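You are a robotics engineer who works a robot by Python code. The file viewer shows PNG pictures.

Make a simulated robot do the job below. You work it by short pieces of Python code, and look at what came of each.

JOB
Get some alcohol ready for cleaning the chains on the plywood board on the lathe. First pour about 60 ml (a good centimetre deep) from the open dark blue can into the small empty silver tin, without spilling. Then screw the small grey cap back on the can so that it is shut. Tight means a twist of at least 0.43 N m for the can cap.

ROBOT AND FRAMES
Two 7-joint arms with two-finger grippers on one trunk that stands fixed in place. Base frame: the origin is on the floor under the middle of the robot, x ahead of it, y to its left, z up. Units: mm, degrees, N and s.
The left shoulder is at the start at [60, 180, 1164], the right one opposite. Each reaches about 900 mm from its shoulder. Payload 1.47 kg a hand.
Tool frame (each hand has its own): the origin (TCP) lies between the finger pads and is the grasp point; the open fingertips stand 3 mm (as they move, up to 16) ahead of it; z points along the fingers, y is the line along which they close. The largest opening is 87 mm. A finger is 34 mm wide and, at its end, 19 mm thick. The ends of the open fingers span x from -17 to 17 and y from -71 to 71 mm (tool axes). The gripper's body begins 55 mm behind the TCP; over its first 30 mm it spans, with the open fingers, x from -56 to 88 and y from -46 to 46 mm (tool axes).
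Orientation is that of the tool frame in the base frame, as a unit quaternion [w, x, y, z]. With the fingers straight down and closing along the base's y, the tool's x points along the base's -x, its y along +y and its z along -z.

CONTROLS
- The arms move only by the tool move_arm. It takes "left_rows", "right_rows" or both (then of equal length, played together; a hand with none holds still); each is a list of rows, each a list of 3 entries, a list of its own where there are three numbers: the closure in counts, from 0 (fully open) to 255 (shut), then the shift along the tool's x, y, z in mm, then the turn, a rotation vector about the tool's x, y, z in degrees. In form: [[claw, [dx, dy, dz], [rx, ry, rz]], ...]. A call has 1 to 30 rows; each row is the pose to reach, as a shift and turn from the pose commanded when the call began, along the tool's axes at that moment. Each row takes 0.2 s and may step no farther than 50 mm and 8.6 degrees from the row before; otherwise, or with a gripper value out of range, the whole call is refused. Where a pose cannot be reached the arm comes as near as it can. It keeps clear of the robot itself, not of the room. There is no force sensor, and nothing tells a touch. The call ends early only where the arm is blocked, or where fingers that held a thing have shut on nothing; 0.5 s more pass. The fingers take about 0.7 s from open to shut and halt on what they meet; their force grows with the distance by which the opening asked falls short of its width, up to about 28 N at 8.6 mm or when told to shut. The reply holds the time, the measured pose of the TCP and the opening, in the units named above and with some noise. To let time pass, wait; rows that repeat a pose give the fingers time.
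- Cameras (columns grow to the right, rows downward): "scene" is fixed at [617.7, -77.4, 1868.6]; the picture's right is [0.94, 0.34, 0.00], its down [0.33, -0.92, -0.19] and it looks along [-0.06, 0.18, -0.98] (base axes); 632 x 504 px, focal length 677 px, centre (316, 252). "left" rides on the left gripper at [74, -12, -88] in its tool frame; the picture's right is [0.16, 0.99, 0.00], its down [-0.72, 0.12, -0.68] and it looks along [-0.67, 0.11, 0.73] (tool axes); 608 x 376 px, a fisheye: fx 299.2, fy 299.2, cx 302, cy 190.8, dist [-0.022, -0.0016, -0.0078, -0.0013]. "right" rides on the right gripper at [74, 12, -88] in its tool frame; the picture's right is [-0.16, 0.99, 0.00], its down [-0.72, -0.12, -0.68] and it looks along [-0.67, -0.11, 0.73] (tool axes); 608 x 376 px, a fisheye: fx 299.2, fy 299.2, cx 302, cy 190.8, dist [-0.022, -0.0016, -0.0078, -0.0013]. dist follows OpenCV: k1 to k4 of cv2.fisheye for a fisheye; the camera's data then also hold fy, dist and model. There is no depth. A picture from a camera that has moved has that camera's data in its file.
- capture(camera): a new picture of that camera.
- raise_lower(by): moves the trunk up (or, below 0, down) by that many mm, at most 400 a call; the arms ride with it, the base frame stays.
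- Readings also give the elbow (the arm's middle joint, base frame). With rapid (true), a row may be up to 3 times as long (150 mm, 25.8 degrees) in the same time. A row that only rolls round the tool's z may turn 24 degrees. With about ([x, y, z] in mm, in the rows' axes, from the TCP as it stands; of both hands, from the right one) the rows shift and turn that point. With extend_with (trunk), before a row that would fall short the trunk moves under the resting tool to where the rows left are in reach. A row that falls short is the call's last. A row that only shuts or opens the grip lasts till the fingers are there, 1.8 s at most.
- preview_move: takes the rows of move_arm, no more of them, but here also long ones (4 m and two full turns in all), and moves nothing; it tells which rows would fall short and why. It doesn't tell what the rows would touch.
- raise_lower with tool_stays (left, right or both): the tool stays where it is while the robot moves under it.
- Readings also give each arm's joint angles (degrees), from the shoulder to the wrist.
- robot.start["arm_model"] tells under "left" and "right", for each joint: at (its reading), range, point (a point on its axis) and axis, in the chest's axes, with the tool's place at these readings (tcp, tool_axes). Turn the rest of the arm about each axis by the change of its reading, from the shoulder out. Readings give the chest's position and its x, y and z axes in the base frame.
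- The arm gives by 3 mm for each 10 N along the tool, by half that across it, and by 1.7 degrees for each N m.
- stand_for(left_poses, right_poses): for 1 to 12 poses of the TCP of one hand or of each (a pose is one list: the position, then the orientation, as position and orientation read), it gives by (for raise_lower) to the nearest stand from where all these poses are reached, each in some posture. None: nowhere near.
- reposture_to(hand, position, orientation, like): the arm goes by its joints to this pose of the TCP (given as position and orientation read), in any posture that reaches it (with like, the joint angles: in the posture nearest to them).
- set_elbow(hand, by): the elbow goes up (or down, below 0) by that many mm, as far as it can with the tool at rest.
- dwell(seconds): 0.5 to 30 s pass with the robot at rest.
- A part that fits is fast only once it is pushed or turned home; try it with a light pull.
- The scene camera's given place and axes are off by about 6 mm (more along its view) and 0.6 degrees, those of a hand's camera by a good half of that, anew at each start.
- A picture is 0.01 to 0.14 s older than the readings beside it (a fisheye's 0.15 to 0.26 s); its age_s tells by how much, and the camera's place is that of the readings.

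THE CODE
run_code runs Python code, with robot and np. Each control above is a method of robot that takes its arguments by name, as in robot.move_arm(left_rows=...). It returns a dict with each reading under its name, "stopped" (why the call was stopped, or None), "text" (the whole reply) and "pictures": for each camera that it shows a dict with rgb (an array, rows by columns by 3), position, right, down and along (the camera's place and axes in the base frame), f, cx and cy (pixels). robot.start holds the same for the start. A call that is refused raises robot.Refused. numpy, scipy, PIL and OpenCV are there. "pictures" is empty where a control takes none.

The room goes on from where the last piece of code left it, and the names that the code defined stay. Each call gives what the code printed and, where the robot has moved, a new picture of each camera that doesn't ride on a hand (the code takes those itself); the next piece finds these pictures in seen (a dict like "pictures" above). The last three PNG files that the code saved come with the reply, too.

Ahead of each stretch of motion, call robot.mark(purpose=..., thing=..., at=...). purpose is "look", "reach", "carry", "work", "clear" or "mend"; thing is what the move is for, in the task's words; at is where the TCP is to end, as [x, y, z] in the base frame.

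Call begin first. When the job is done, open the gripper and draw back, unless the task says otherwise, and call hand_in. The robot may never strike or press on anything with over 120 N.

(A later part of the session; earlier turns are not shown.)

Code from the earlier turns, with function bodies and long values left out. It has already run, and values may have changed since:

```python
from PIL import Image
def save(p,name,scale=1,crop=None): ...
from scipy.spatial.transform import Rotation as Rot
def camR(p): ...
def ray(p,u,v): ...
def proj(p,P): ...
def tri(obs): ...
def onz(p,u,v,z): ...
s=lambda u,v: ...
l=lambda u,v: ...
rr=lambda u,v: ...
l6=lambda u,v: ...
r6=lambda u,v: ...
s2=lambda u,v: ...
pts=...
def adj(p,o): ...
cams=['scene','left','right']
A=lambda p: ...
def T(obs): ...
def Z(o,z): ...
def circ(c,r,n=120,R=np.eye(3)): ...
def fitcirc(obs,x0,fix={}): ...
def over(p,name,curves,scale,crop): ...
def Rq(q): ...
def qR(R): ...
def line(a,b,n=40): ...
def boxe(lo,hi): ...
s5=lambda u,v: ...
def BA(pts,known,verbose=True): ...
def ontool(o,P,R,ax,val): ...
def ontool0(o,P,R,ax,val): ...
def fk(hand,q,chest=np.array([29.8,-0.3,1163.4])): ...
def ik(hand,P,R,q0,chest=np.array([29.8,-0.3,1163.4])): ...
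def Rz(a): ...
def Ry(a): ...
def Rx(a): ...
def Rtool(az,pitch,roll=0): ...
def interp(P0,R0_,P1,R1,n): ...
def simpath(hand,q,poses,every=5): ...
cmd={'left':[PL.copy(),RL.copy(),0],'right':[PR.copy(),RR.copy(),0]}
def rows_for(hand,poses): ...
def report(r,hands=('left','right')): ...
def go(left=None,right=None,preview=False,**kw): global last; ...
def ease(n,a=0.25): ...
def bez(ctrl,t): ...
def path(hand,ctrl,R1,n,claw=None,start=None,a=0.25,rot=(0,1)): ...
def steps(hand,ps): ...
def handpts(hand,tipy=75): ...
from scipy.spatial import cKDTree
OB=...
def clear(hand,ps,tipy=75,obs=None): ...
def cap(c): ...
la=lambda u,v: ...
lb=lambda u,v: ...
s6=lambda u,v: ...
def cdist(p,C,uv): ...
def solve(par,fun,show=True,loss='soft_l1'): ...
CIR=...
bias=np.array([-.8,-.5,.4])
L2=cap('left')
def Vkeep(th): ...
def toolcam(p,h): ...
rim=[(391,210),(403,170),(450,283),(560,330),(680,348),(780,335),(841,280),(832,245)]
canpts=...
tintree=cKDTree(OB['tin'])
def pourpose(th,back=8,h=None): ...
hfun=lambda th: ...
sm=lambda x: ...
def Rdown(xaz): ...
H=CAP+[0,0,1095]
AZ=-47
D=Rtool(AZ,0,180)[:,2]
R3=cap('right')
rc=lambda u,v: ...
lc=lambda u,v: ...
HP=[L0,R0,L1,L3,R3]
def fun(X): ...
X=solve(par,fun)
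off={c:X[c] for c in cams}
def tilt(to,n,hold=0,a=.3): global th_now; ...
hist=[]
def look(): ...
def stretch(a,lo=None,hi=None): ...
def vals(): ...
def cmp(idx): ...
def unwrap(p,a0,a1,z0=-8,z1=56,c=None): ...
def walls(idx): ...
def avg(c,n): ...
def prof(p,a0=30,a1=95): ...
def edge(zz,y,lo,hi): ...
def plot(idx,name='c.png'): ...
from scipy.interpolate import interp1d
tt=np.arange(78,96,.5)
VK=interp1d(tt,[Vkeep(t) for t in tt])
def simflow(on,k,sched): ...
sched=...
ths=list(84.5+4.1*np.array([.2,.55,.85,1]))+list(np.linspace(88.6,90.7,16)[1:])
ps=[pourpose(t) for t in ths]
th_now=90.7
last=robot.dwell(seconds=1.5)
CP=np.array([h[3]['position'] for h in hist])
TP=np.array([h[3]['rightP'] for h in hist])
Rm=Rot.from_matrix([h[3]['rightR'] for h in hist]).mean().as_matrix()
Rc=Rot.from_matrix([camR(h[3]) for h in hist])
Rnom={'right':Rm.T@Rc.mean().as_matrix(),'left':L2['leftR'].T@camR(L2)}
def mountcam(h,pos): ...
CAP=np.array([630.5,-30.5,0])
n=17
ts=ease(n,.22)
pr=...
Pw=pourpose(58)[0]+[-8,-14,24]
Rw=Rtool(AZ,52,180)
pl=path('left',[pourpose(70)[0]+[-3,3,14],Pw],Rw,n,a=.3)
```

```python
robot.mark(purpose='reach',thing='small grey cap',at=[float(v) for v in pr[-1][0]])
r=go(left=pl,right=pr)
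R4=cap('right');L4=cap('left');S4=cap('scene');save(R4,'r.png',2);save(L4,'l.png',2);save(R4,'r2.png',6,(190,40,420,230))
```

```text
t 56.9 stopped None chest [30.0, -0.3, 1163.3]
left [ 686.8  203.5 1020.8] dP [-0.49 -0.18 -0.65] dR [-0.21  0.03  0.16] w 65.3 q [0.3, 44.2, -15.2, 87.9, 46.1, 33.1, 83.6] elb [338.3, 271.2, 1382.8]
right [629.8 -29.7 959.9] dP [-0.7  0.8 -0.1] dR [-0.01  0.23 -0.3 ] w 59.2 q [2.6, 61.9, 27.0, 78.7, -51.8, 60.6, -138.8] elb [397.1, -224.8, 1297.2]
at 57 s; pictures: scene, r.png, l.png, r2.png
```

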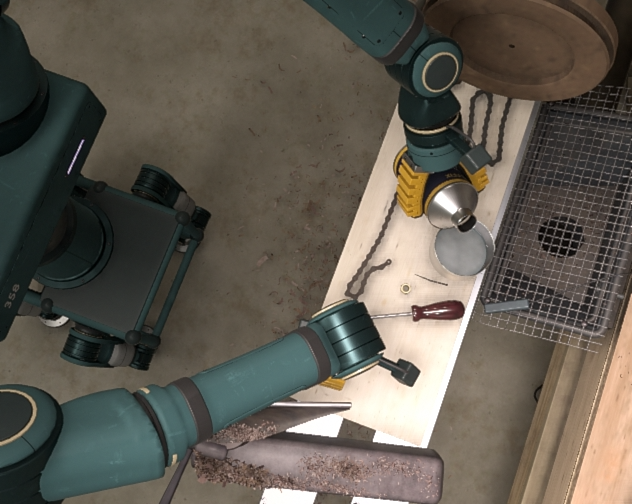

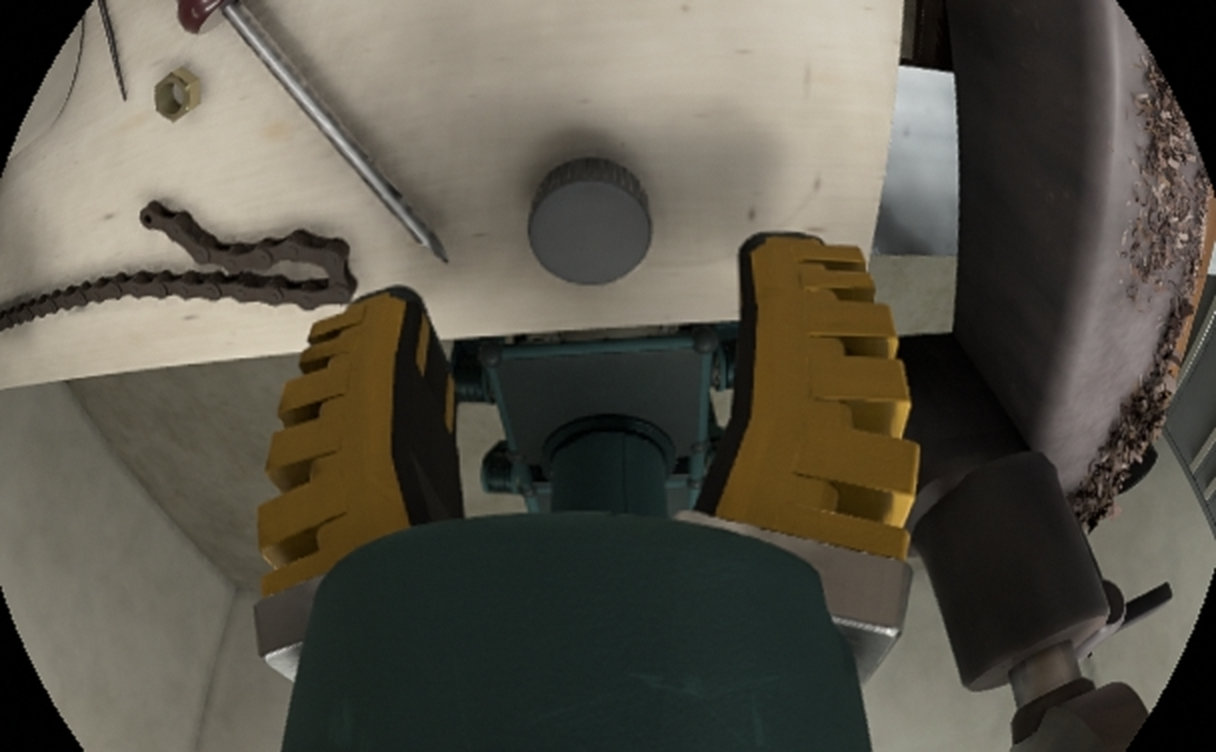

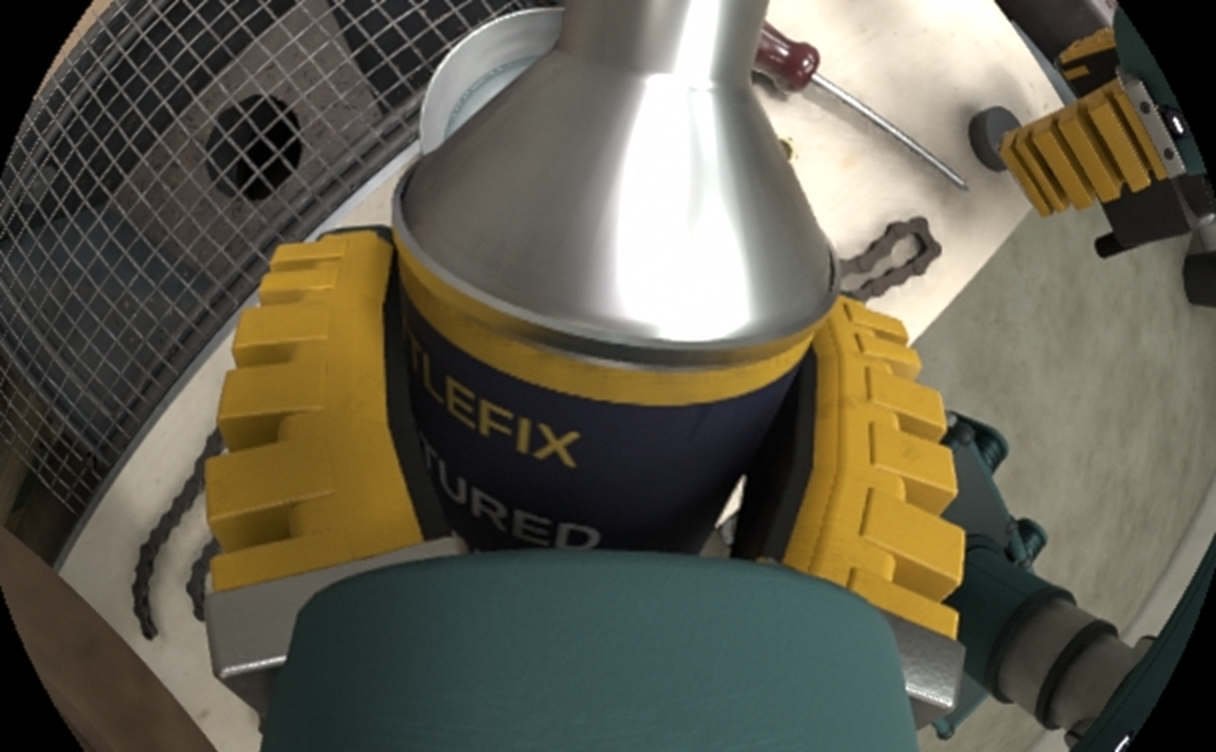

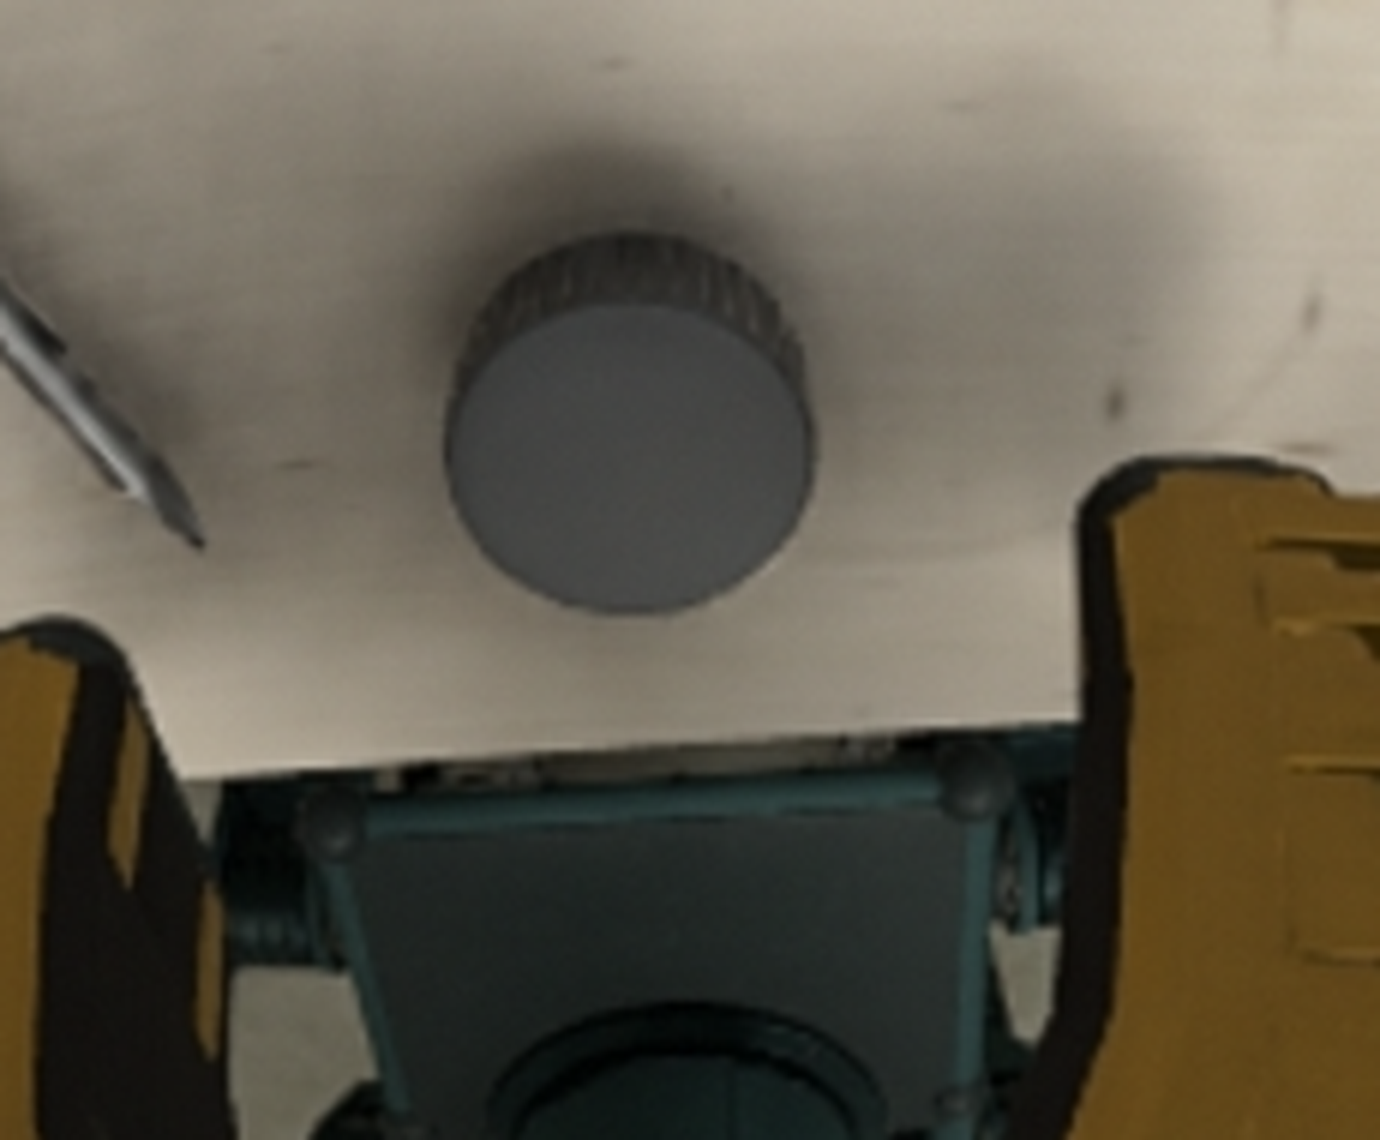

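```python
rd=lambda u,v:(R4,190+u/6,40+v/6)
r4=lambda u,v:(R4,u/2,v/2)
ctop=[rd(445,455),rd(816,450),rd(630,616),rd(630,301),rd(500,570),rd(760,570),rd(500,343),rd(760,343)]
cbot=[rd(630,230),rd(535,254),rd(730,258)]
CIR['cap'][1].extend(ctop);CIR['capb'][1].extend(cbot)
pts['sdtip'][0].append(rd(204,549));pts['nut'][0].append(r4(177,94));pts['w1'][0].append(r4(125,99));pts['ch1'][0].append(r4(149,218));pts['stain'][0].append(r4(278,131))
HP.append(R4);par=dict(X);par['_o5']=np.zeros(6)
X=solve(par,fun);off={c:X[c] for c in cams};print(X['_o5'])
MR=np.array([76.3,15.8,-90.5])
c4=adj(R4,X['right']+X['_o5']);print('true tcp',c4['position']-R4['rightR']@MR, R4['rightR'].T@(R4['position']-R4['rightP']))
mc=mountcam('right',MR)
Y=solve(dict(c=[0,0,45],h=14),lambda Y:[cdist(mc,circ(Y['c'],X['rcap'],360),[o[1:] for o in ctop]),cdist(mc,circ(Y['c']+[0,0,Y['h']],X['rcap'],360),[o[1:] for o in cbot])])
for q in (rd(1180,458),rd(1080,505),rd(60,617)):
    o,d=ray(mc,*q[1:]);print([o+d*(x-o[0])/d[0] for x in (17,14)])
```

```text
cost 63.4 n 304
scene [ 3.15 -1.67 -7.24 -0.35 -0.56 -0.38] +- [2.2 1.9 2.5 0.1 0.2 0.2]
left [ 1.58 -0.34  7.06 -0.18  0.16  0.44] +- [1.  1.1 1.4 0.2 0.1 0.2]
right [ 3.32  1.72 -4.07 -0.27  0.18  0.3 ] +- [1.  1.3 1.2 0.2 0.2 0.2]
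zb 900.53 +- 1.5
can [722.73 -77.79] +- [0.9 0.7]
zrim 1014.43 +- 1.4
rrim 35.13 +- 0.3
zlip 1053.24 +- 1.4
rlip 13.91 +- 0.4
zneck 1037.83 +- 1.4
zlab 1005.22 +- 1.4
rcan 35.29 +- 0.5
tin [744.1  162.46] +- [0.9 0.8]
ztin 950.34 +- 1.5
rtin 41.57 +- 0.2
rtinb 41.22 +- 0.5
zfl 903.18 +- 1.7
rfl 41.62 +- 0.4
cap [628.47 -29.75 915.31] +- [0.7 0.6 1.5]
rcap 16.02 +- 0.1
fing [ 16.51  74.79 -16.03] +- [0.6 0.8 1.5]
[ 0.11 -0.12 -0.34 -0.01 -0.01  0.02]
true tcp [626.47 -28.97 961.53] [ 71.78  11.13 -87.79]
cost 0.3 n 11
c [ 1.42  0.94 46.51] +- [1.  0.3 1.7]
h 15.67 +- 1.4
[array([17.  , 40.4 , 10.04]), array([14.  , 41.65, 15.13])]
[array([17.  , 32.76,  5.47]), array([14.  , 33.62, 10.32])]
[array([ 17.  , -36.43,  10.42]), array([ 14.  , -39.08,  15.52])]
at 57 s; pictures: none, as the robot has not moved
```

```python
print(X['_sdtip'])
Pc=cmd['right'][0]+cmd['right'][1]@[1.7,.9,43.3];print(Pc)
for az in (365,395,400,405,410): print(az,Rdown(az).T@(X['_sdtip']-[*X['cap'][:2],918.2]))
n=8;ts=ease(n,.3);P0=cmd['right'][0]
pr=[(P0+(Pc-P0)*[t,t,sm(u**1.3)],Rdown(365+38*t),132) for t,u in zip(ease(6,.3).tolist()+[1,1],np.arange(1,n+1)/n)]
print(steps('right',pr));clear('right',pr,50,['rest','tin'])
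simpath('right',last['right_joint angles'],[p[:2] for p in pr],9)
go(right=pr,preview=True);
```

```text
[620.79  11.69 909.69]
[632.27 -31.25 916.7 ]
365 [ -4.03 -41.95   8.51]
395 [ 17.49 -38.35   8.51]
400 [ 20.76 -36.68   8.51]
405 [ 23.88 -34.73   8.51]
410 [ 26.82 -32.52   8.51]
[8.9 9. ]
{'rest': 12, 'tin': 106} lowest 902.0
5 [  10.   69.   39.   77.  -65.   65. -172.] 0.0039 elbow [ 409. -251. 1246.] wrist [ 632.  -31. 1119.]
7 [  10.   70.   38.   77.  -66.   65. -172.] 0.0 elbow [ 411. -251. 1240.] wrist [ 632.  -31. 1109.]
every row is in reach
at 57 s; pictures: scene
```

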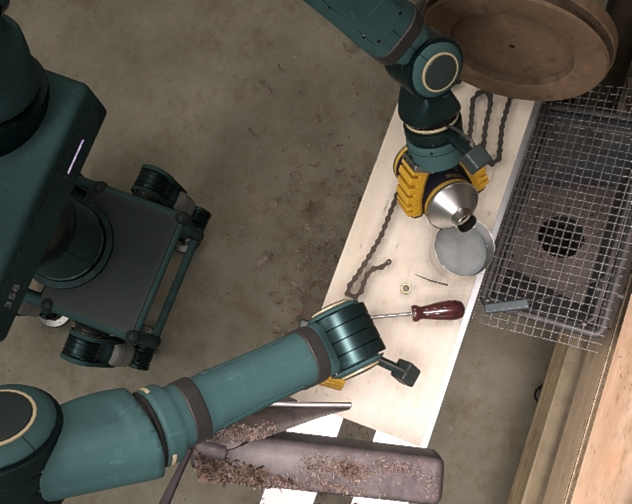

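```python
Pc=Pc+[-.3,-.3,.3]
pr=[(P0+(Pc-P0)*[t,t,sm(u**1.3)],Rdown(365+35*t),134) for t,u in zip(ease(6,.3).tolist()+[1,1],np.arange(1,n+1)/n)]
print(steps('right',pr))
robot.mark(purpose='reach',thing='small grey cap',at=[float(v) for v in Pc])
pr+=[(Pc,Rdown(400),150),(Pc,Rdown(400),255)]
r=go(right=pr)
R5=cap('right');L5=cap('left');save(R5,'r.png',2);save(L5,'l.png',8,(440,10,608,130))
Image.fromarray(stretch(R5['rgb'][90:250,190:400],0,150)).resize((1260,960),Image.LANCZOS).save('r2.png')
```

```text
[8.8 8.3]
t 60.0 stopped None chest [29.7, -0.3, 1163.3]
right [631.1 -29.5 918.5] dP [-0.87  2.05  1.5 ] dR [ 0.08 -0.22 -0.01] w 23.5 q [6.5, 67.4, 31.4, 77.7, -59.8, 60.4, -170.9] elb [406.3, -235.3, 1260.5]
at 60 s; pictures: scene, r.png, l.png, r2.png
```

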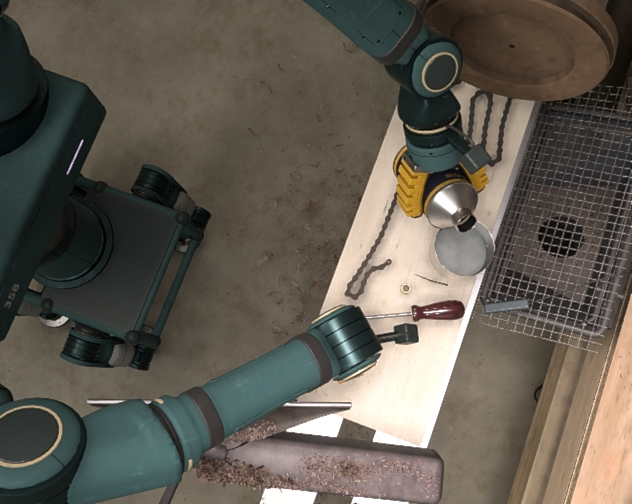

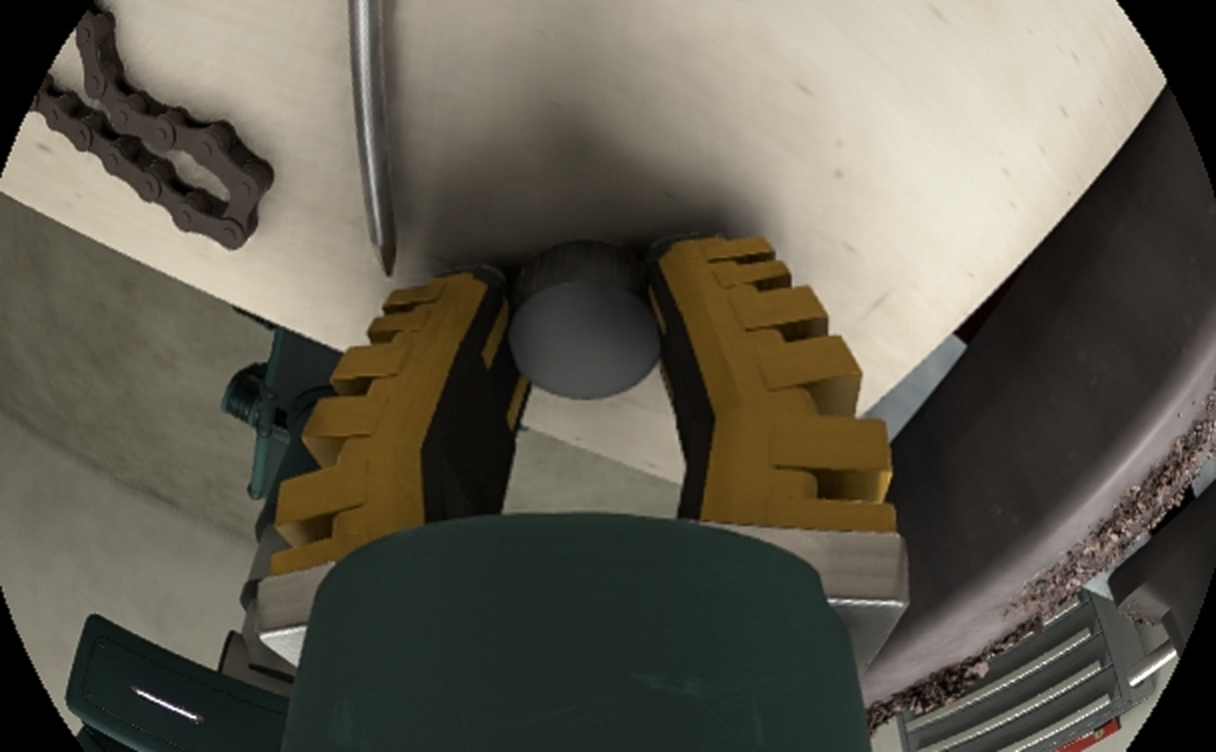

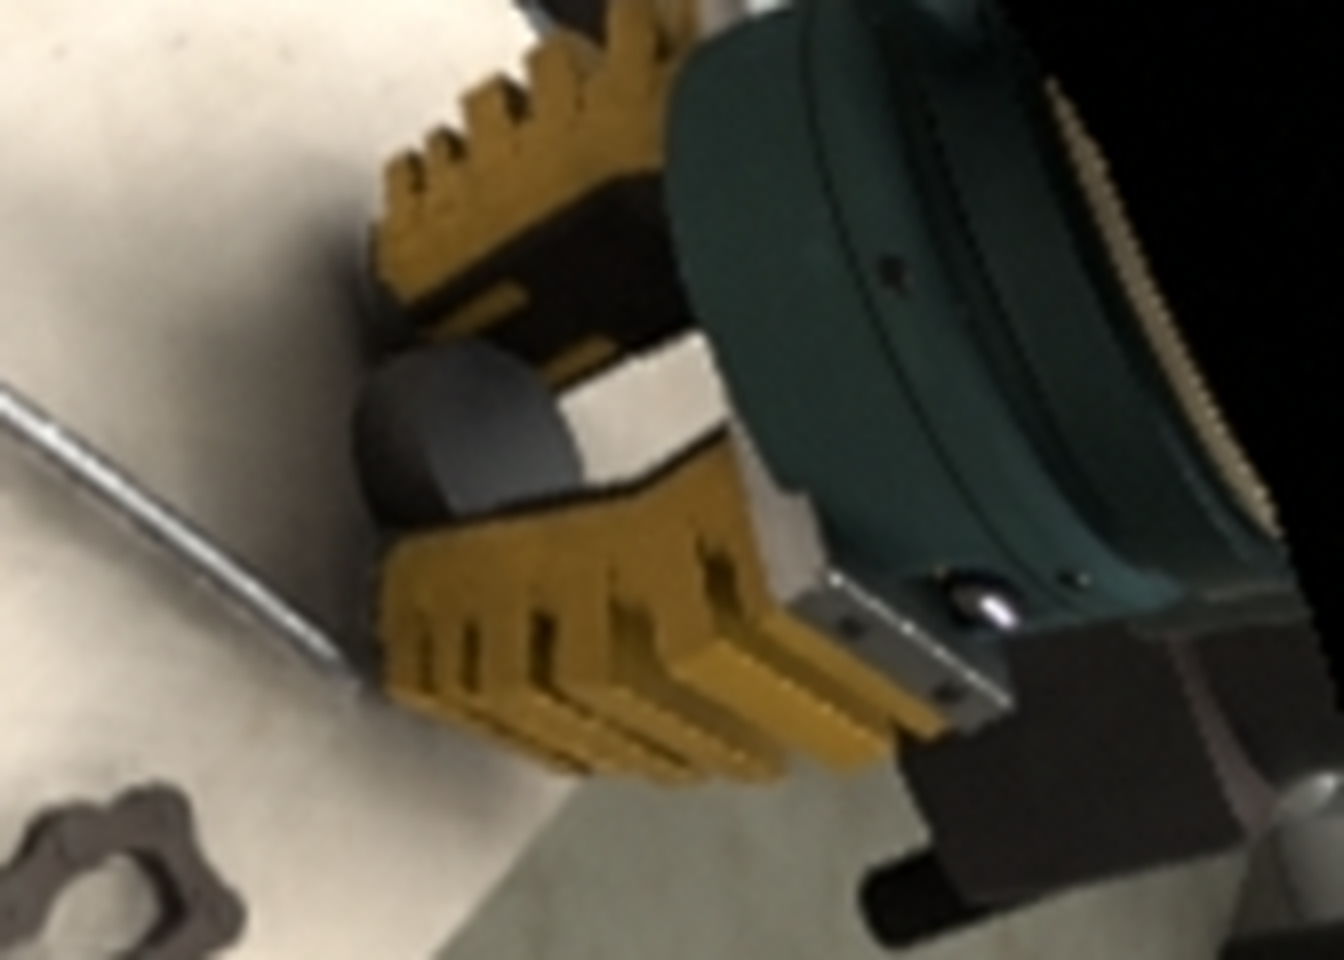

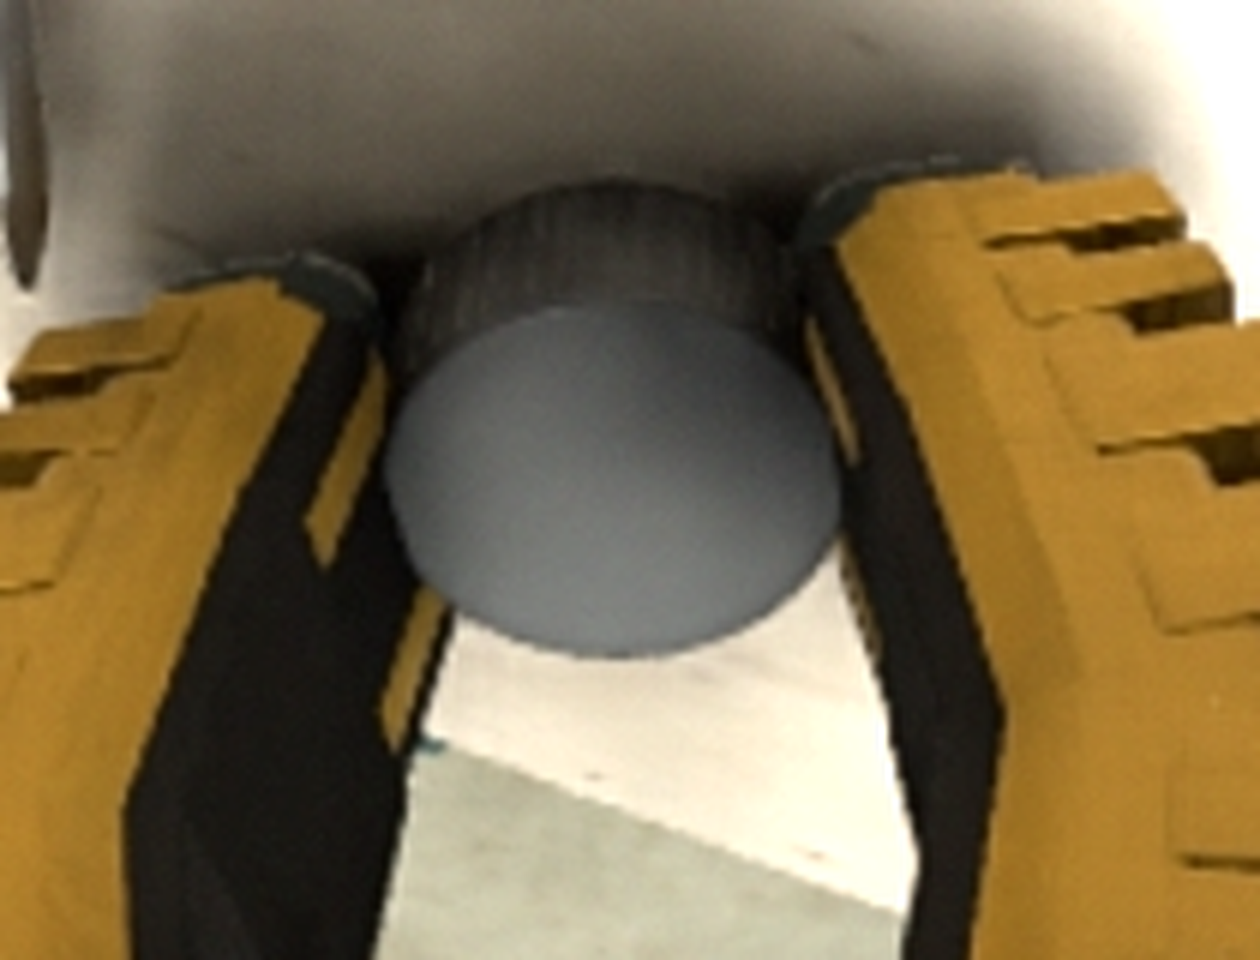

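```python
e=lambda u,v:(190+u/6,90+v/6)
Y=solve(dict(c=[0,0,4],t=[0,0]),lambda Y:(lambda Rt:[cdist(mc,circ(Y['c'],16.0,360,Rt),[e(385,470),e(843,492),e(612,659),e(610,303),e(470,620),e(760,620),e(450,352),e(775,362)]),cdist(mc,circ(Y['c']+Rt@[0,0,14.8],16.0,360,Rt),[e(615,178),e(500,207),e(730,207)]),Y['t']/3])(Rot.from_rotvec(np.radians([*Y['t'],0])).as_matrix()))
C2=np.array([718.,-45,0])
G2=C2-2.5*D-bias+[0,0,984.4];RG2=Rtool(AZ,0,180)
n=30;ts=ease(n,.3);Pw=cmd['left'][0]
pl=[(bez([Pw,Pw+[-25,-50,45],G2+[-20,90,95],G2+[0,0,70],G2],t),Rtool(AZ,52*(1-sm(t/.72)),180),255) for t in ts]
biasR=np.array([-3.8,2.2,1.5])   # true minus commanded
Hc=C2+[0,0,1053.2+19+14]-biasR
pr=[(bez([Pc,Pc+[0,0,170],Pc+[5,0,215],Hc+[-25,0,45],Hc],t),Rdown(400-12*t),255) for t in ease(n,.2)]
print(G2,Hc,steps('left',pl),steps('right',pr));clear('left',pl,62);clear('right',pr,45)
for a,b in zip(pl[1::2],pr[1::2]):
    W=a[0]+canpts@a[1].T;HR=b[0]+handpts('right',45)@b[1].T
    print(a[0].round(),b[0].round(),{k:round(float(cKDTree(v).query(W)[0].min())) for k,v in OB.items()},W[:,2].min().round(),'hands',round(cKDTree(a[0]+handpts('left',62)@a[1].T).query(HR)[0].min()),'can-right',round(cKDTree(W).query(HR)[0].min()))
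simpath('left',last['left_joint angles'],[p[:2] for p in pl],6)
q=simpath('right',last['right_joint angles'],[p[:2] for p in pr],6)
simpath('right',q,[(Hc-[0,0,24],Rdown(388-a)) for a in range(0,360,10)],9)
go(left=pl,right=pr,preview=True);
```

```text
cost 1.3 n 13
c [-0.49 -0.11  3.95] +- [0.7 0.3 1.1]
t [-0.78  1.38] +- [1.7 1.2]
[717.1  -42.67 984.  ] [ 721.8  -47.2 1084.7] [16.   5.1] [20.3  0.5]
{'rest': 31, 'tin': 62, 'disc': 15, 'screwdriver': 39} lowest 928.0
{'rest': 10, 'tin': 111, 'disc': 332, 'screwdriver': 72} lowest 904.0
[ 686.  202. 1023.] [632. -32. 926.] {'rest': 247, 'tin': 39, 'disc': 94, 'screwdriver': 131} 942.0 hands 127 can-right 114
[ 684.  195. 1029.] [632. -32. 953.] {'rest': 240, 'tin': 42, 'disc': 101, 'screwdriver': 131} 947.0 hands 125 can-right 105
[ 681.  182. 1037.] [633. -32. 991.] {'rest': 227, 'tin': 44, 'disc': 114, 'screwdriver': 131} 953.0 hands 119 can-right 97
[ 679.  162. 1046.] [ 635.  -32. 1029.] {'rest': 207, 'tin': 42, 'disc': 137, 'screwdriver': 125} 960.0 hands 100 can-right 90
[ 681.  133. 1055.] [ 638.  -33. 1059.] {'rest': 180, 'tin': 32, 'disc': 171, 'screwdriver': 104} 964.0 hands 73 can-right 75
[ 685.  102. 1060.] [ 644.  -34. 1081.] {'rest': 151, 'tin': 30, 'disc': 209, 'screwdriver': 69} 967.0 hands 46 can-right 63
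[ 691.   71. 1061.] [ 651.  -36. 1098.] {'rest': 123, 'tin': 39, 'disc': 250, 'screwdriver': 45} 969.0 hands 27 can-right 44
[ 697.   41. 1058.] [ 660.  -37. 1108.] {'rest': 98, 'tin': 57, 'disc': 289, 'screwdriver': 43} 969.0 hands 20 can-right 24
[ 704.   13. 1051.] [ 671.  -40. 1114.] {'rest': 75, 'tin': 80, 'disc': 323, 'screwdriver': 39} 965.0 hands 33 can-right 15
[ 710.  -11. 1039.] [ 683.  -42. 1114.] {'rest': 57, 'tin': 101, 'disc': 349, 'screwdriver': 34} 954.0 hands 41 can-right 13
[ 714.  -29. 1024.] [ 695.  -44. 1111.] {'rest': 46, 'tin': 118, 'disc': 366, 'screwdriver': 37} 939.0 hands 34 can-right 12
[ 716.  -38. 1008.] [ 707.  -46. 1103.] {'rest': 47, 'tin': 127, 'disc': 376, 'screwdriver': 41} 923.0 hands 34 can-right 17
[717. -42. 995.] [ 716.  -47. 1094.] {'rest': 53, 'tin': 130, 'disc': 379, 'screwdriver': 44} 910.0 hands 35 can-right 20
[717. -43. 987.] [ 720.  -47. 1087.] {'rest': 58, 'tin': 131, 'disc': 380, 'screwdriver': 44} 902.0 hands 37 can-right 22
[717. -43. 984.] [ 722.  -47. 1085.] {'rest': 60, 'tin': 131, 'disc': 380, 'screwdriver': 44} 899.0 hands 38 can-right 21
5 [ -0.  42. -13.  91.  48.  31.  82.] 0.0 elbow [ 330.  271. 1392.] wrist [ 596.  273. 1183.]
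11 [24. 46. 25. 99. 84. 18. 35.] 0.0 elbow [ 325.  354. 1345.] wrist [ 567.  229. 1145.]
17 [ 25.  63.  34.  96. 115.  36.  -6.] 0.0 elbow [ 374.  346. 1251.] wrist [ 573.  153. 1056.]
23 [ 20.  72.  33.  89. 118.  38. -11.] 0.0 elbow [ 400.  307. 1205.] wrist [ 585.  103. 1008.]
29 [ 20.  75.  32.  86. 116.  39. -11.] 0.0 elbow [ 405.  300. 1186.] wrist [586.  98. 984.]
5 [   6.   61.   34.   78.  -56.   66. -171.] 0.0 elbow [ 394. -242. 1298.] wrist [ 633.  -32. 1183.]
11 [   5.   57.   40.   71.  -53.   77. -172.] 0.0003 elbow [ 382. -241. 1326.] wrist [ 644.  -34. 1274.]
16 [   5.   61.   47.   62.  -58.   86. -172.] 0.0014 elbow [ 391. -235. 1310.] wrist [ 666.  -39. 1304.]
17 [   5.   62.   49.   60.  -60.   87. -172.] 0.002 elbow [ 394. -233. 1303.] wrist [ 671.  -40. 1306.]
18 [   5.   64.   52.   58.  -62.   89. -172.] 0.0031 elbow [ 397. -231. 1295.] wrist [ 677.  -41. 1307.]
19 [   6.   65.   54.   56.  -65.   91. -172.] 0.0048 elbow [ 401. -228. 1286.] wrist [ 683.  -42. 1307.]
20 [   6.   68.   58.   53.  -68.   93. -172.] 0.0077 elbow [ 405. -225. 1276.] wrist [ 689.  -43. 1306.]
21 [   6.   70.   61.   51.  -72.   95. -172.] 0.0123 elbow [ 409. -221. 1264.] wrist [ 695.  -44. 1303.]
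22 [   6.   72.   65.   48.  -76.   97. -172.] 0.0196 elbow [ 413. -216. 1253.] wrist [ 701.  -45. 1300.]
23 [   6.   75.   69.   46.  -81.   98. -172.] 0.03 elbow [ 416. -210. 1242.] wrist [ 707.  -46. 1296.]
24 [   6.   77.   72.   44.  -84.   99. -172.] 0.0419 elbow [ 418. -204. 1233.] wrist [ 712.  -47. 1291.]
25 [   5.   78.   74.   42.  -87.  100. -172.] 0.0523 elbow [ 420. -199. 1226.] wrist [ 716.  -47. 1286.]
26 [   5.   79.   75.   41.  -88.  100. -172.] 0.0603 elbow [ 421. -195. 1222.] wrist [ 719.  -47. 1282.]
27 [   5.   80.   76.   40.  -89.  100. -172.] 0.0657 elbow [ 421. -193. 1220.] wrist [ 720.  -47. 1280.]
28 [   4.   80.   76.   39.  -90.  100. -172.] 0.0686 elbow [ 421. -191. 1218.] wrist [ 722.  -47. 1278.]
29 [   4.   80.   76.   39.  -90.  100. -172.] 0.0696 elbow [ 421. -191. 1218.] wrist [ 722.  -47. 1277.]
0 [   6.   81.   76.   42.  -90.   98. -172.] 0.0496 elbow [ 423. -198. 1205.] wrist [ 722.  -47. 1253.]
8 [  6.  81.  76.  42. -90.  98. -95.] 0.0001 elbow [ 423. -198. 1205.] wrist [ 722.  -47. 1253.]
17 [  6.  81.  76.  42. -90.  98.  -5.] 0.0001 elbow [ 423. -198. 1205.] wrist [ 722.  -47. 1253.]
26 [  6.  82.  76.  42. -91.  98.  85.] 0.0001 elbow [ 423. -198. 1205.] wrist [ 722.  -47. 1253.]
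35 [  6.  82.  77.  41. -91.  99. 172.] 0.0546 elbow [ 423. -197. 1204.] wrist [ 722.  -47. 1253.]
right hand would fall short: row 25, 26, 27, 28, 29, 30 (row 25: joint 7 at its end (1 is at the shoulder); short by 7.0 mm and 0.0 degrees; another posture of the arm reaches the last pose; with extend_with the robot looks for a place from which the rows are in reach)
at 60 s; pictures: scene
```

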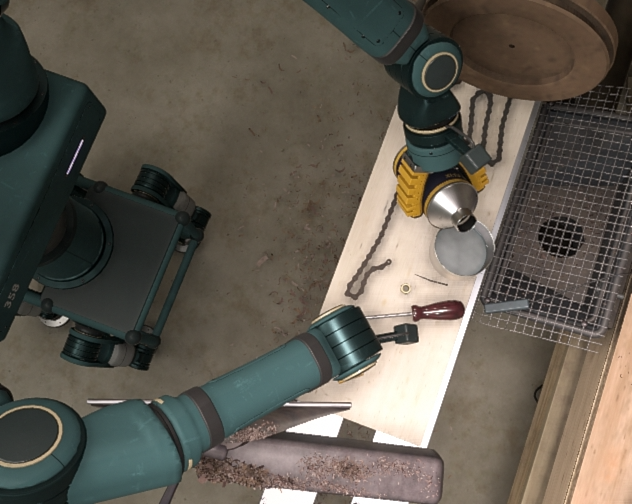

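```python
pl=[(bez([Pw,Pw+[-15,-50,35],G2+[-12,100,85],G2+[0,0,50],G2],t),Rtool(AZ,52*(1-sm(t/.72)),180),255) for t in ease(n,.36)]
Hc=C2+[0,0,1053.2+19+12]-biasR
pr=[(bez([Pc,Pc+[0,0,210],Pc+[15,-15,245],Hc+[-15,-25,50],Hc],t),Rdown(400-28*min(1,t*1.25)),255) for t in ease(n,.16)]
print(G2,Hc,steps('left',pl),steps('right',pr));clear('left',pl,62);clear('right',pr[3:],45)
for a,b in zip(pl[1::2],pr[1::2]):
    W=a[0]+canpts@a[1].T;HR=b[0]+biasR+np.vstack([handpts('right',45),circ([0,0,19],16,20)])@b[1].T
    print(a[0].round(),b[0].round(),{k:round(float(cKDTree(v).query(W)[0].min())) for k,v in OB.items()},'hands',round(cKDTree(a[0]+handpts('left',62)@a[1].T).query(HR)[0].min()),'can-right',round(cKDTree(W).query(HR)[0].min()),'rest-right',round(cKDTree(OB['rest']).query(HR)[0].min()))
simpath('left',last['left_joint angles'],[p[:2] for p in pl],6)
q=simpath('right',last['right_joint angles'],[p[:2] for p in pr],6)
simpath('right',q,[(Hc-[0,0,24],Rdown(372-a)) for a in range(0,360,10)],9)
go(left=pl,right=pr,preview=True);
```

```text
[717.1  -42.67 984.  ] [ 721.8  -47.2 1082.7] [17.2  5.6] [25.   1.4]
{'rest': 39, 'tin': 62, 'disc': 14, 'screwdriver': 39} lowest 928.0
{'rest': 9, 'tin': 141, 'disc': 336, 'screwdriver': 99} lowest 953.0
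[ 687.  202. 1023.] [632. -32. 931.] {'rest': 247, 'tin': 38, 'disc': 94, 'screwdriver': 131} hands 125 can-right 111 rest-right 15
[ 685.  196. 1027.] [632. -32. 968.] {'rest': 241, 'tin': 39, 'disc': 100, 'screwdriver': 130} hands 128 can-right 107 rest-right 31
[ 684.  184. 1033.] [ 634.  -33. 1017.] {'rest': 230, 'tin': 40, 'disc': 112, 'screwdriver': 128} hands 121 can-right 113 rest-right 19
[ 684.  167. 1040.] [ 637.  -36. 1057.] {'rest': 213, 'tin': 37, 'disc': 131, 'screwdriver': 123} hands 106 can-right 116 rest-right 16
[ 686.  142. 1046.] [ 642.  -39. 1086.] {'rest': 189, 'tin': 26, 'disc': 161, 'screwdriver': 105} hands 89 can-right 103 rest-right 12
[ 690.  110. 1050.] [ 649.  -42. 1108.] {'rest': 159, 'tin': 18, 'disc': 201, 'screwdriver': 69} hands 73 can-right 83 rest-right 19
[ 696.   76. 1050.] [ 657.  -46. 1121.] {'rest': 130, 'tin': 26, 'disc': 245, 'screwdriver': 35} hands 61 can-right 66 rest-right 25
[ 703.   43. 1046.] [ 667.  -50. 1128.] {'rest': 102, 'tin': 48, 'disc': 288, 'screwdriver': 31} hands 56 can-right 48 rest-right 27
[ 708.   12. 1038.] [ 677.  -54. 1130.] {'rest': 76, 'tin': 78, 'disc': 325, 'screwdriver': 25} hands 58 can-right 30 rest-right 26
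[ 713.  -13. 1025.] [ 688.  -56. 1126.] {'rest': 57, 'tin': 103, 'disc': 351, 'screwdriver': 25} hands 58 can-right 21 rest-right 26
[ 715.  -30. 1012.] [ 699.  -57. 1119.] {'rest': 49, 'tin': 119, 'disc': 367, 'screwdriver': 34} hands 46 can-right 21 rest-right 27
[ 717.  -38. 1001.] [ 709.  -56. 1108.] {'rest': 51, 'tin': 127, 'disc': 376, 'screwdriver': 40} hands 41 can-right 22 rest-right 33
[717. -42. 992.] [ 717.  -53. 1095.] {'rest': 56, 'tin': 130, 'disc': 379, 'screwdriver': 44} hands 38 can-right 18 rest-right 41
[717. -43. 986.] [ 721.  -49. 1086.] {'rest': 59, 'tin': 131, 'disc': 380, 'screwdriver': 44} hands 36 can-right 14 rest-right 46
[717. -43. 984.] [ 722.  -47. 1083.] {'rest': 60, 'tin': 131, 'disc': 380, 'screwdriver': 44} hands 35 can-right 13 rest-right 47
5 [ -0.  43. -13.  90.  48.  31.  82.] 0.0 elbow [ 334.  270. 1388.] wrist [ 600.  275. 1180.]
11 [23. 46. 22. 98. 80. 19. 40.] 0.0 elbow [ 330.  349. 1343.] wrist [ 574.  234. 1140.]
17 [ 27.  66.  36.  94. 113.  35.  -7.] 0.0 elbow [ 377.  350. 1229.] wrist [ 577.  153. 1041.]
23 [ 22.  74.  35.  88. 116.  36. -12.] 0.0 elbow [ 400.  312. 1190.] wrist [ 585.  102. 1001.]
29 [ 22.  76.  35.  86. 115.  37. -13.] 0.0 elbow [ 403.  307. 1177.] wrist [586.  98. 984.]
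5 [   5.   59.   35.   77.  -54.   69. -169.] 0.0 elbow [ 389. -242. 1311.] wrist [ 634.  -33. 1209.]
11 [   2.   55.   37.   69.  -49.   79. -167.] 0.0 elbow [ 375. -235. 1341.] wrist [ 649.  -42. 1300.]
17 [  -0.   57.   35.   57.  -48.   84. -164.] 0.0 elbow [ 382. -218. 1332.] wrist [ 677.  -54. 1322.]
23 [  -2.   64.   33.   45.  -48.   86. -163.] 0.0 elbow [ 400. -193. 1299.] wrist [ 709.  -56. 1301.]
29 [  -4.   69.   32.   39.  -49.   86. -165.] 0.0 elbow [ 409. -174. 1274.] wrist [ 722.  -47. 1275.]
8 [ -6.  68.  21.  42. -39.  80. -87.] 0.0001 elbow [ 407. -168. 1278.] wrist [ 722.  -47. 1251.]
17 [-11.  67.   6.  42. -26.  78.  -1.] 0.0 elbow [ 402. -151. 1289.] wrist [ 722.  -47. 1251.]
26 [-17.  67. -10.  42. -11.  76.  83.] 0.0 elbow [ 397. -129. 1296.] wrist [ 722.  -47. 1251.]
35 [-22.  69. -27.  42.   5.  76. 167.] 0.0 elbow [ 392. -105. 1297.] wrist [ 722.  -47. 1251.]
every row is in reach
at 60 s; pictures: scene
```

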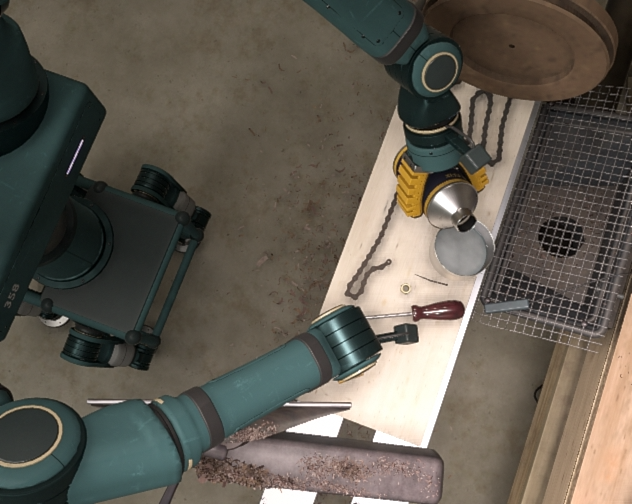

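```python
pr=[(bez([Pc,Pc+[0,0,210],Pc+[12,-2,245],Hc+[-15,-18,50],Hc],t),Rdown(400-28*min(1,t*1.25)),255) for t in ease(n,.16)]
robot.mark(purpose='carry',thing='small grey cap and dark blue can',at=[float(v) for v in Hc])
r=go(left=pl,right=pr)
R6=cap('right');L6=cap('left');S6=cap('scene');save(R6,'r.png',2);save(L6,'l.png',2);save(R6,'r2.png',6,(190,0,400,220))
```

```text
t 66.2 stopped None chest [29.8, -0.3, 1163.2]
left [716.  -42.6 984.3] dP [-1.1   0.07  0.3 ] dR [ 0.26 -0.02 -0.08] w 65.3 q [18.7, 74.2, 29.8, 86.8, 117.4, 40.3, -10.5] elb [407.4, 293.2, 1197.9]
right [ 719.4  -46.8 1082.3] dP [-2.4  0.4 -0.4] dR [-0.01  0.11  0.17] w 21.7 q [-4.0, 68.1, 30.9, 40.5, -47.6, 85.3, -165.2] elb [405.0, -175.5, 1279.3]
at 66 s; pictures: scene, r.png, l.png, r2.png
```

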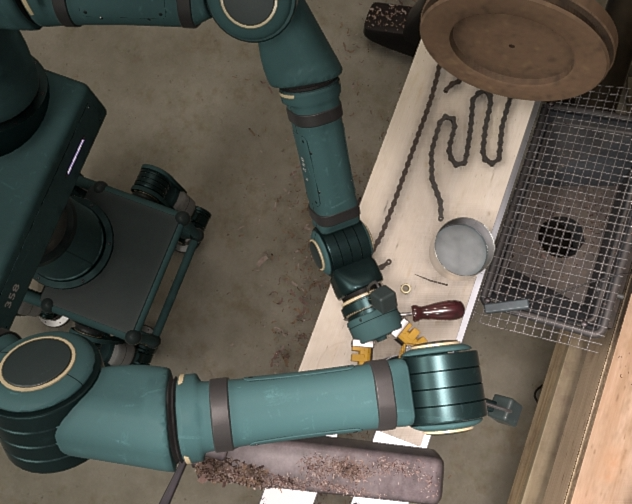

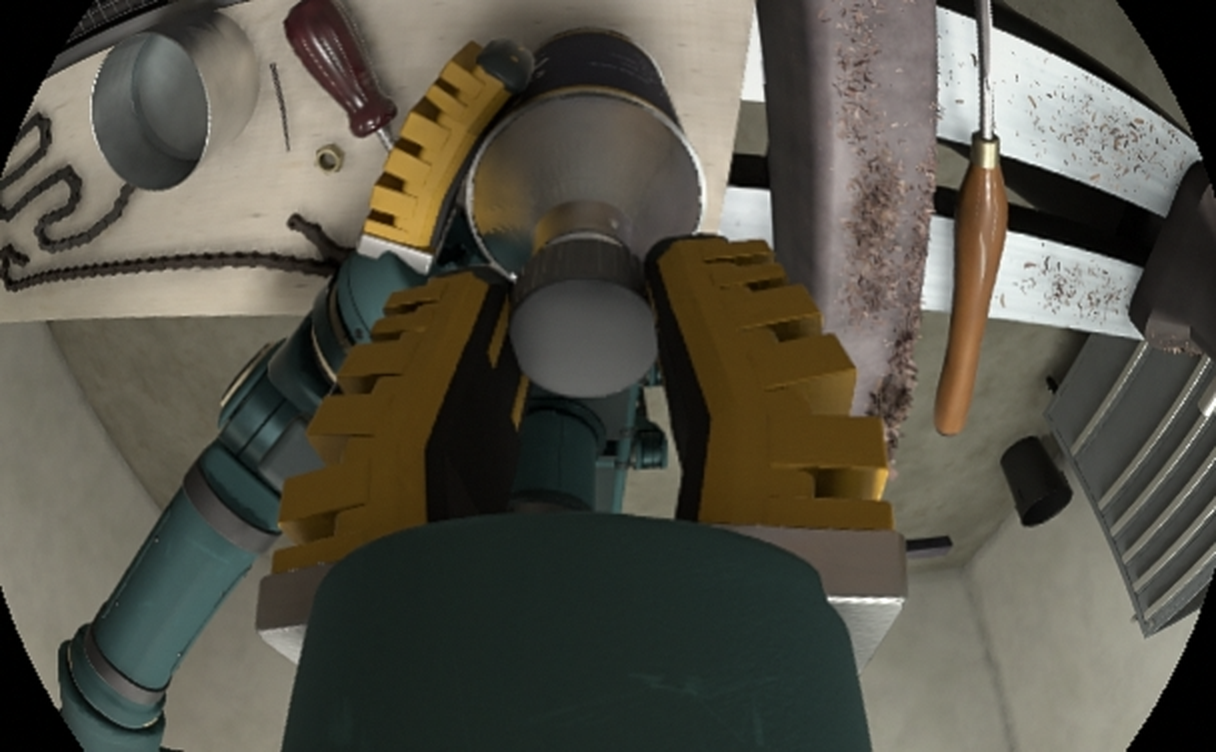

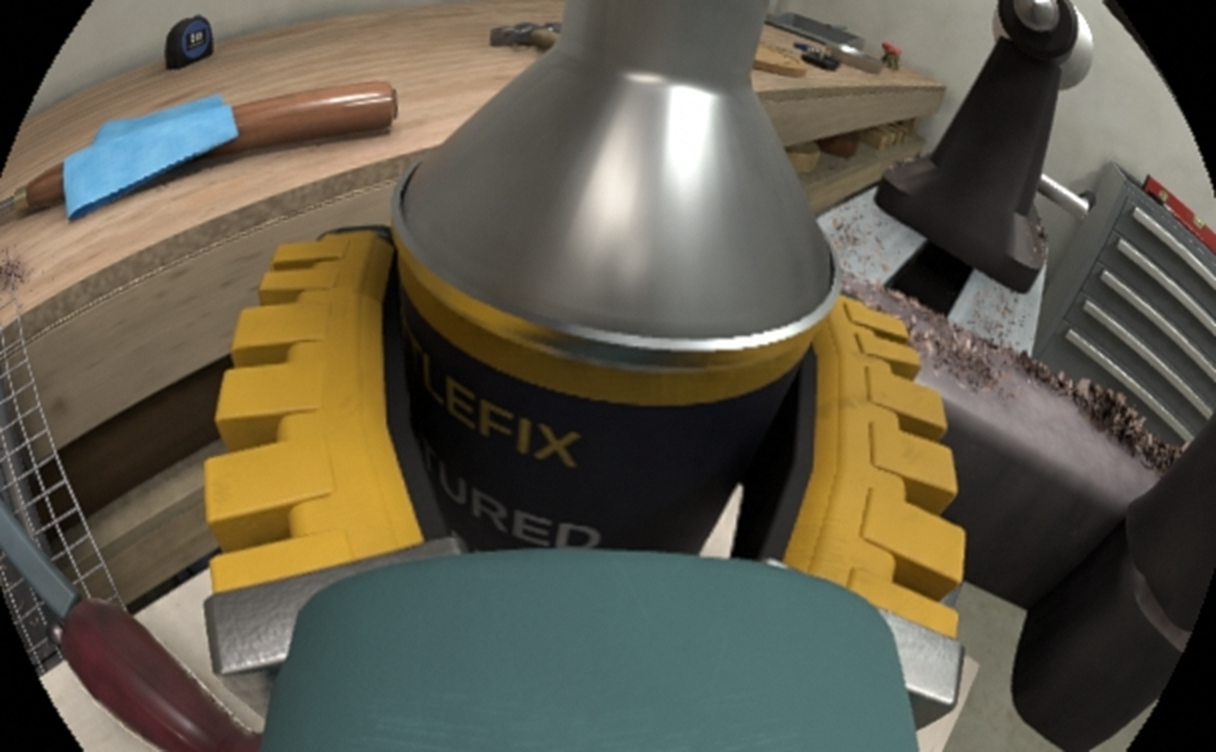

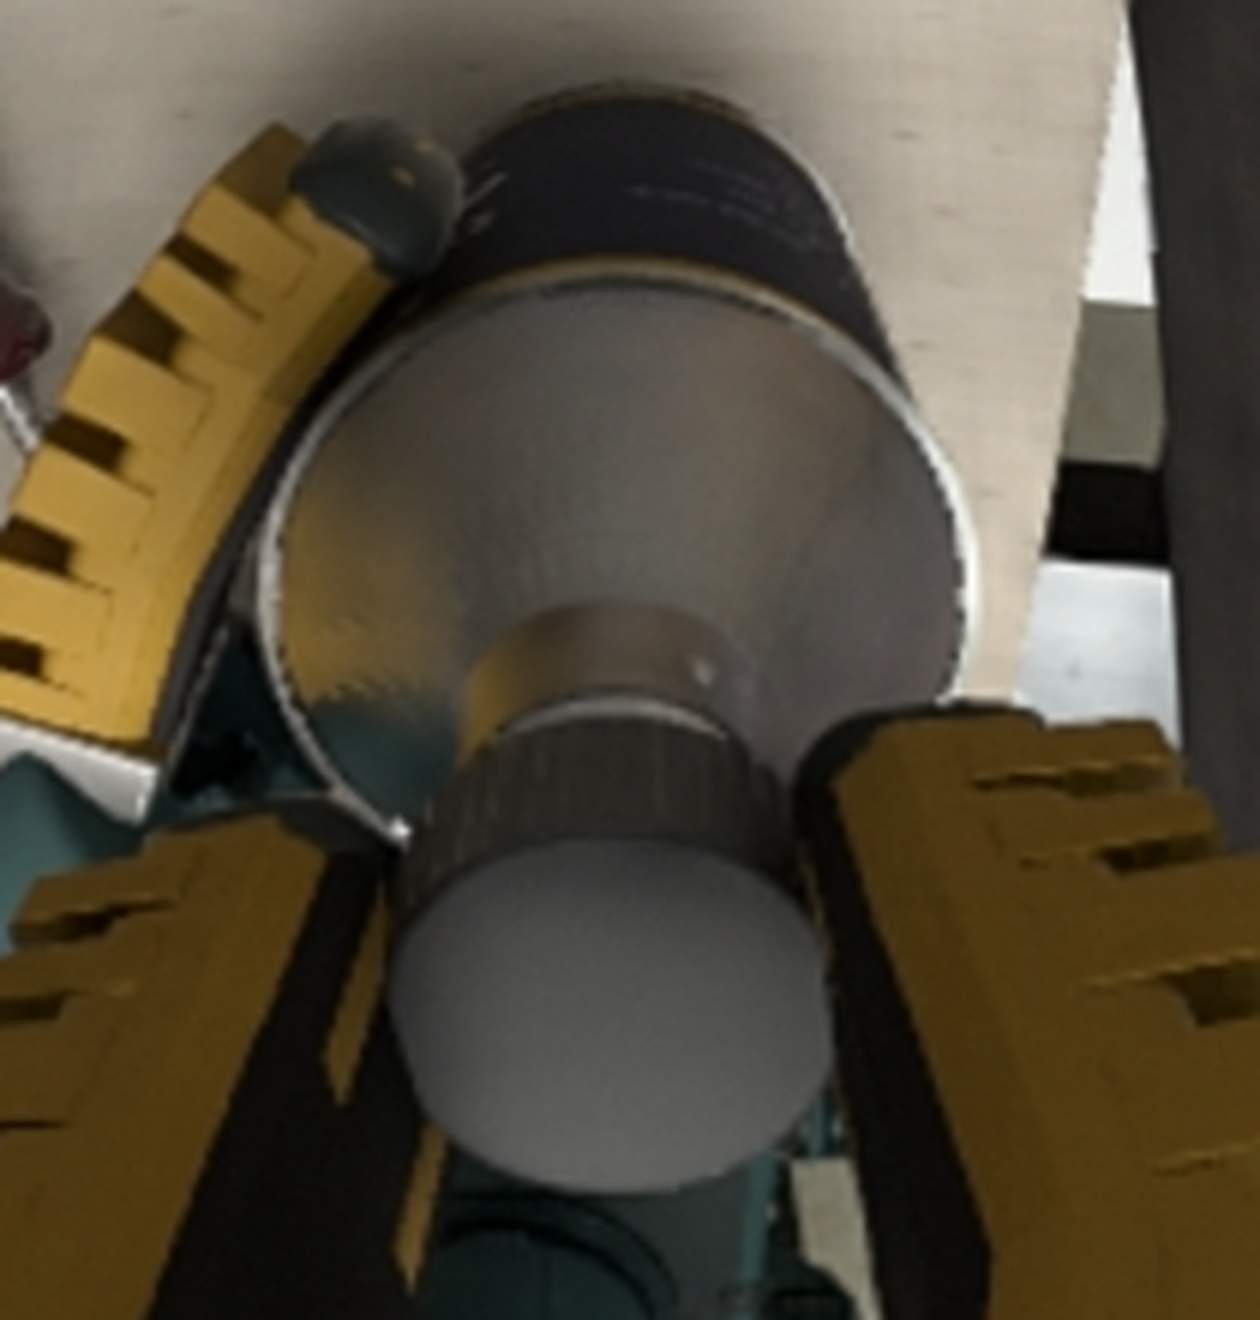

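```python
f6=lambda u,v:(190+u/6,v/6)
Yc=solve(dict(c=[0,0,4],t=[0,0]),lambda Y:(lambda Rt:[cdist(mc,circ(Y['c'],16.0,360,Rt),[f6(390,1000),f6(615,1193),f6(612,838),f6(470,1158),f6(760,1155),f6(450,888),f6(775,895)]),cdist(mc,circ(Y['c']+Rt@[0,0,14.8],16.0,360,Rt),[f6(615,717),f6(500,742),f6(725,742)]),Y['t']/3,(Y['c'][2]-4.2)/1.])(Rot.from_rotvec(np.radians([*Y['t'],0])).as_matrix()))
Yn=solve(dict(c=[0,0,31]),lambda Y:[cdist(mc,circ(Y['c'],13.9,360),[f6(610,695),f6(540,709),f6(690,712)]),cdist(mc,circ(Y['c']+[0,0,15.4],13.9,360),[f6(612,600),f6(520,626),f6(700,622)]),cdist(mc,circ(Y['c']+[0,0,38.8],35.1,360),[f6(257,590),f6(981,590),f6(620,277),f6(350,380),f6(890,378),f6(300,760),f6(965,685),f6(370,830)]),cdist(mc,circ(Y['c']+[0,0,151.7],35.1,360),[f6(630,80),f6(760,122),f6(835,212),f6(520,110)])])
# can rim in the left picture, for its lean
Y=solve(dict(c=[29,0,3]),lambda Y:[cdist(mountcam('left',[70,-9,-82]),circ(Y['c'],35.1,360,Ry(90)),np.array(rim)/2)])
```

```text
cost 1.5 n 13
c [-0.38  0.06  4.25] +- [0.5 0.3 0.8]
t [-0.02  1.39] +- [1.7 1.2]
cost 3.2 n 18
c [ 0.3  -0.8  25.97] +- [0.4 0.3 0.9]
cost 1.4 n 8
c [30.73  0.59  2.16] +- [0.3 0.2 0.4]
at 66 s; pictures: none, as the robot has not moved
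```

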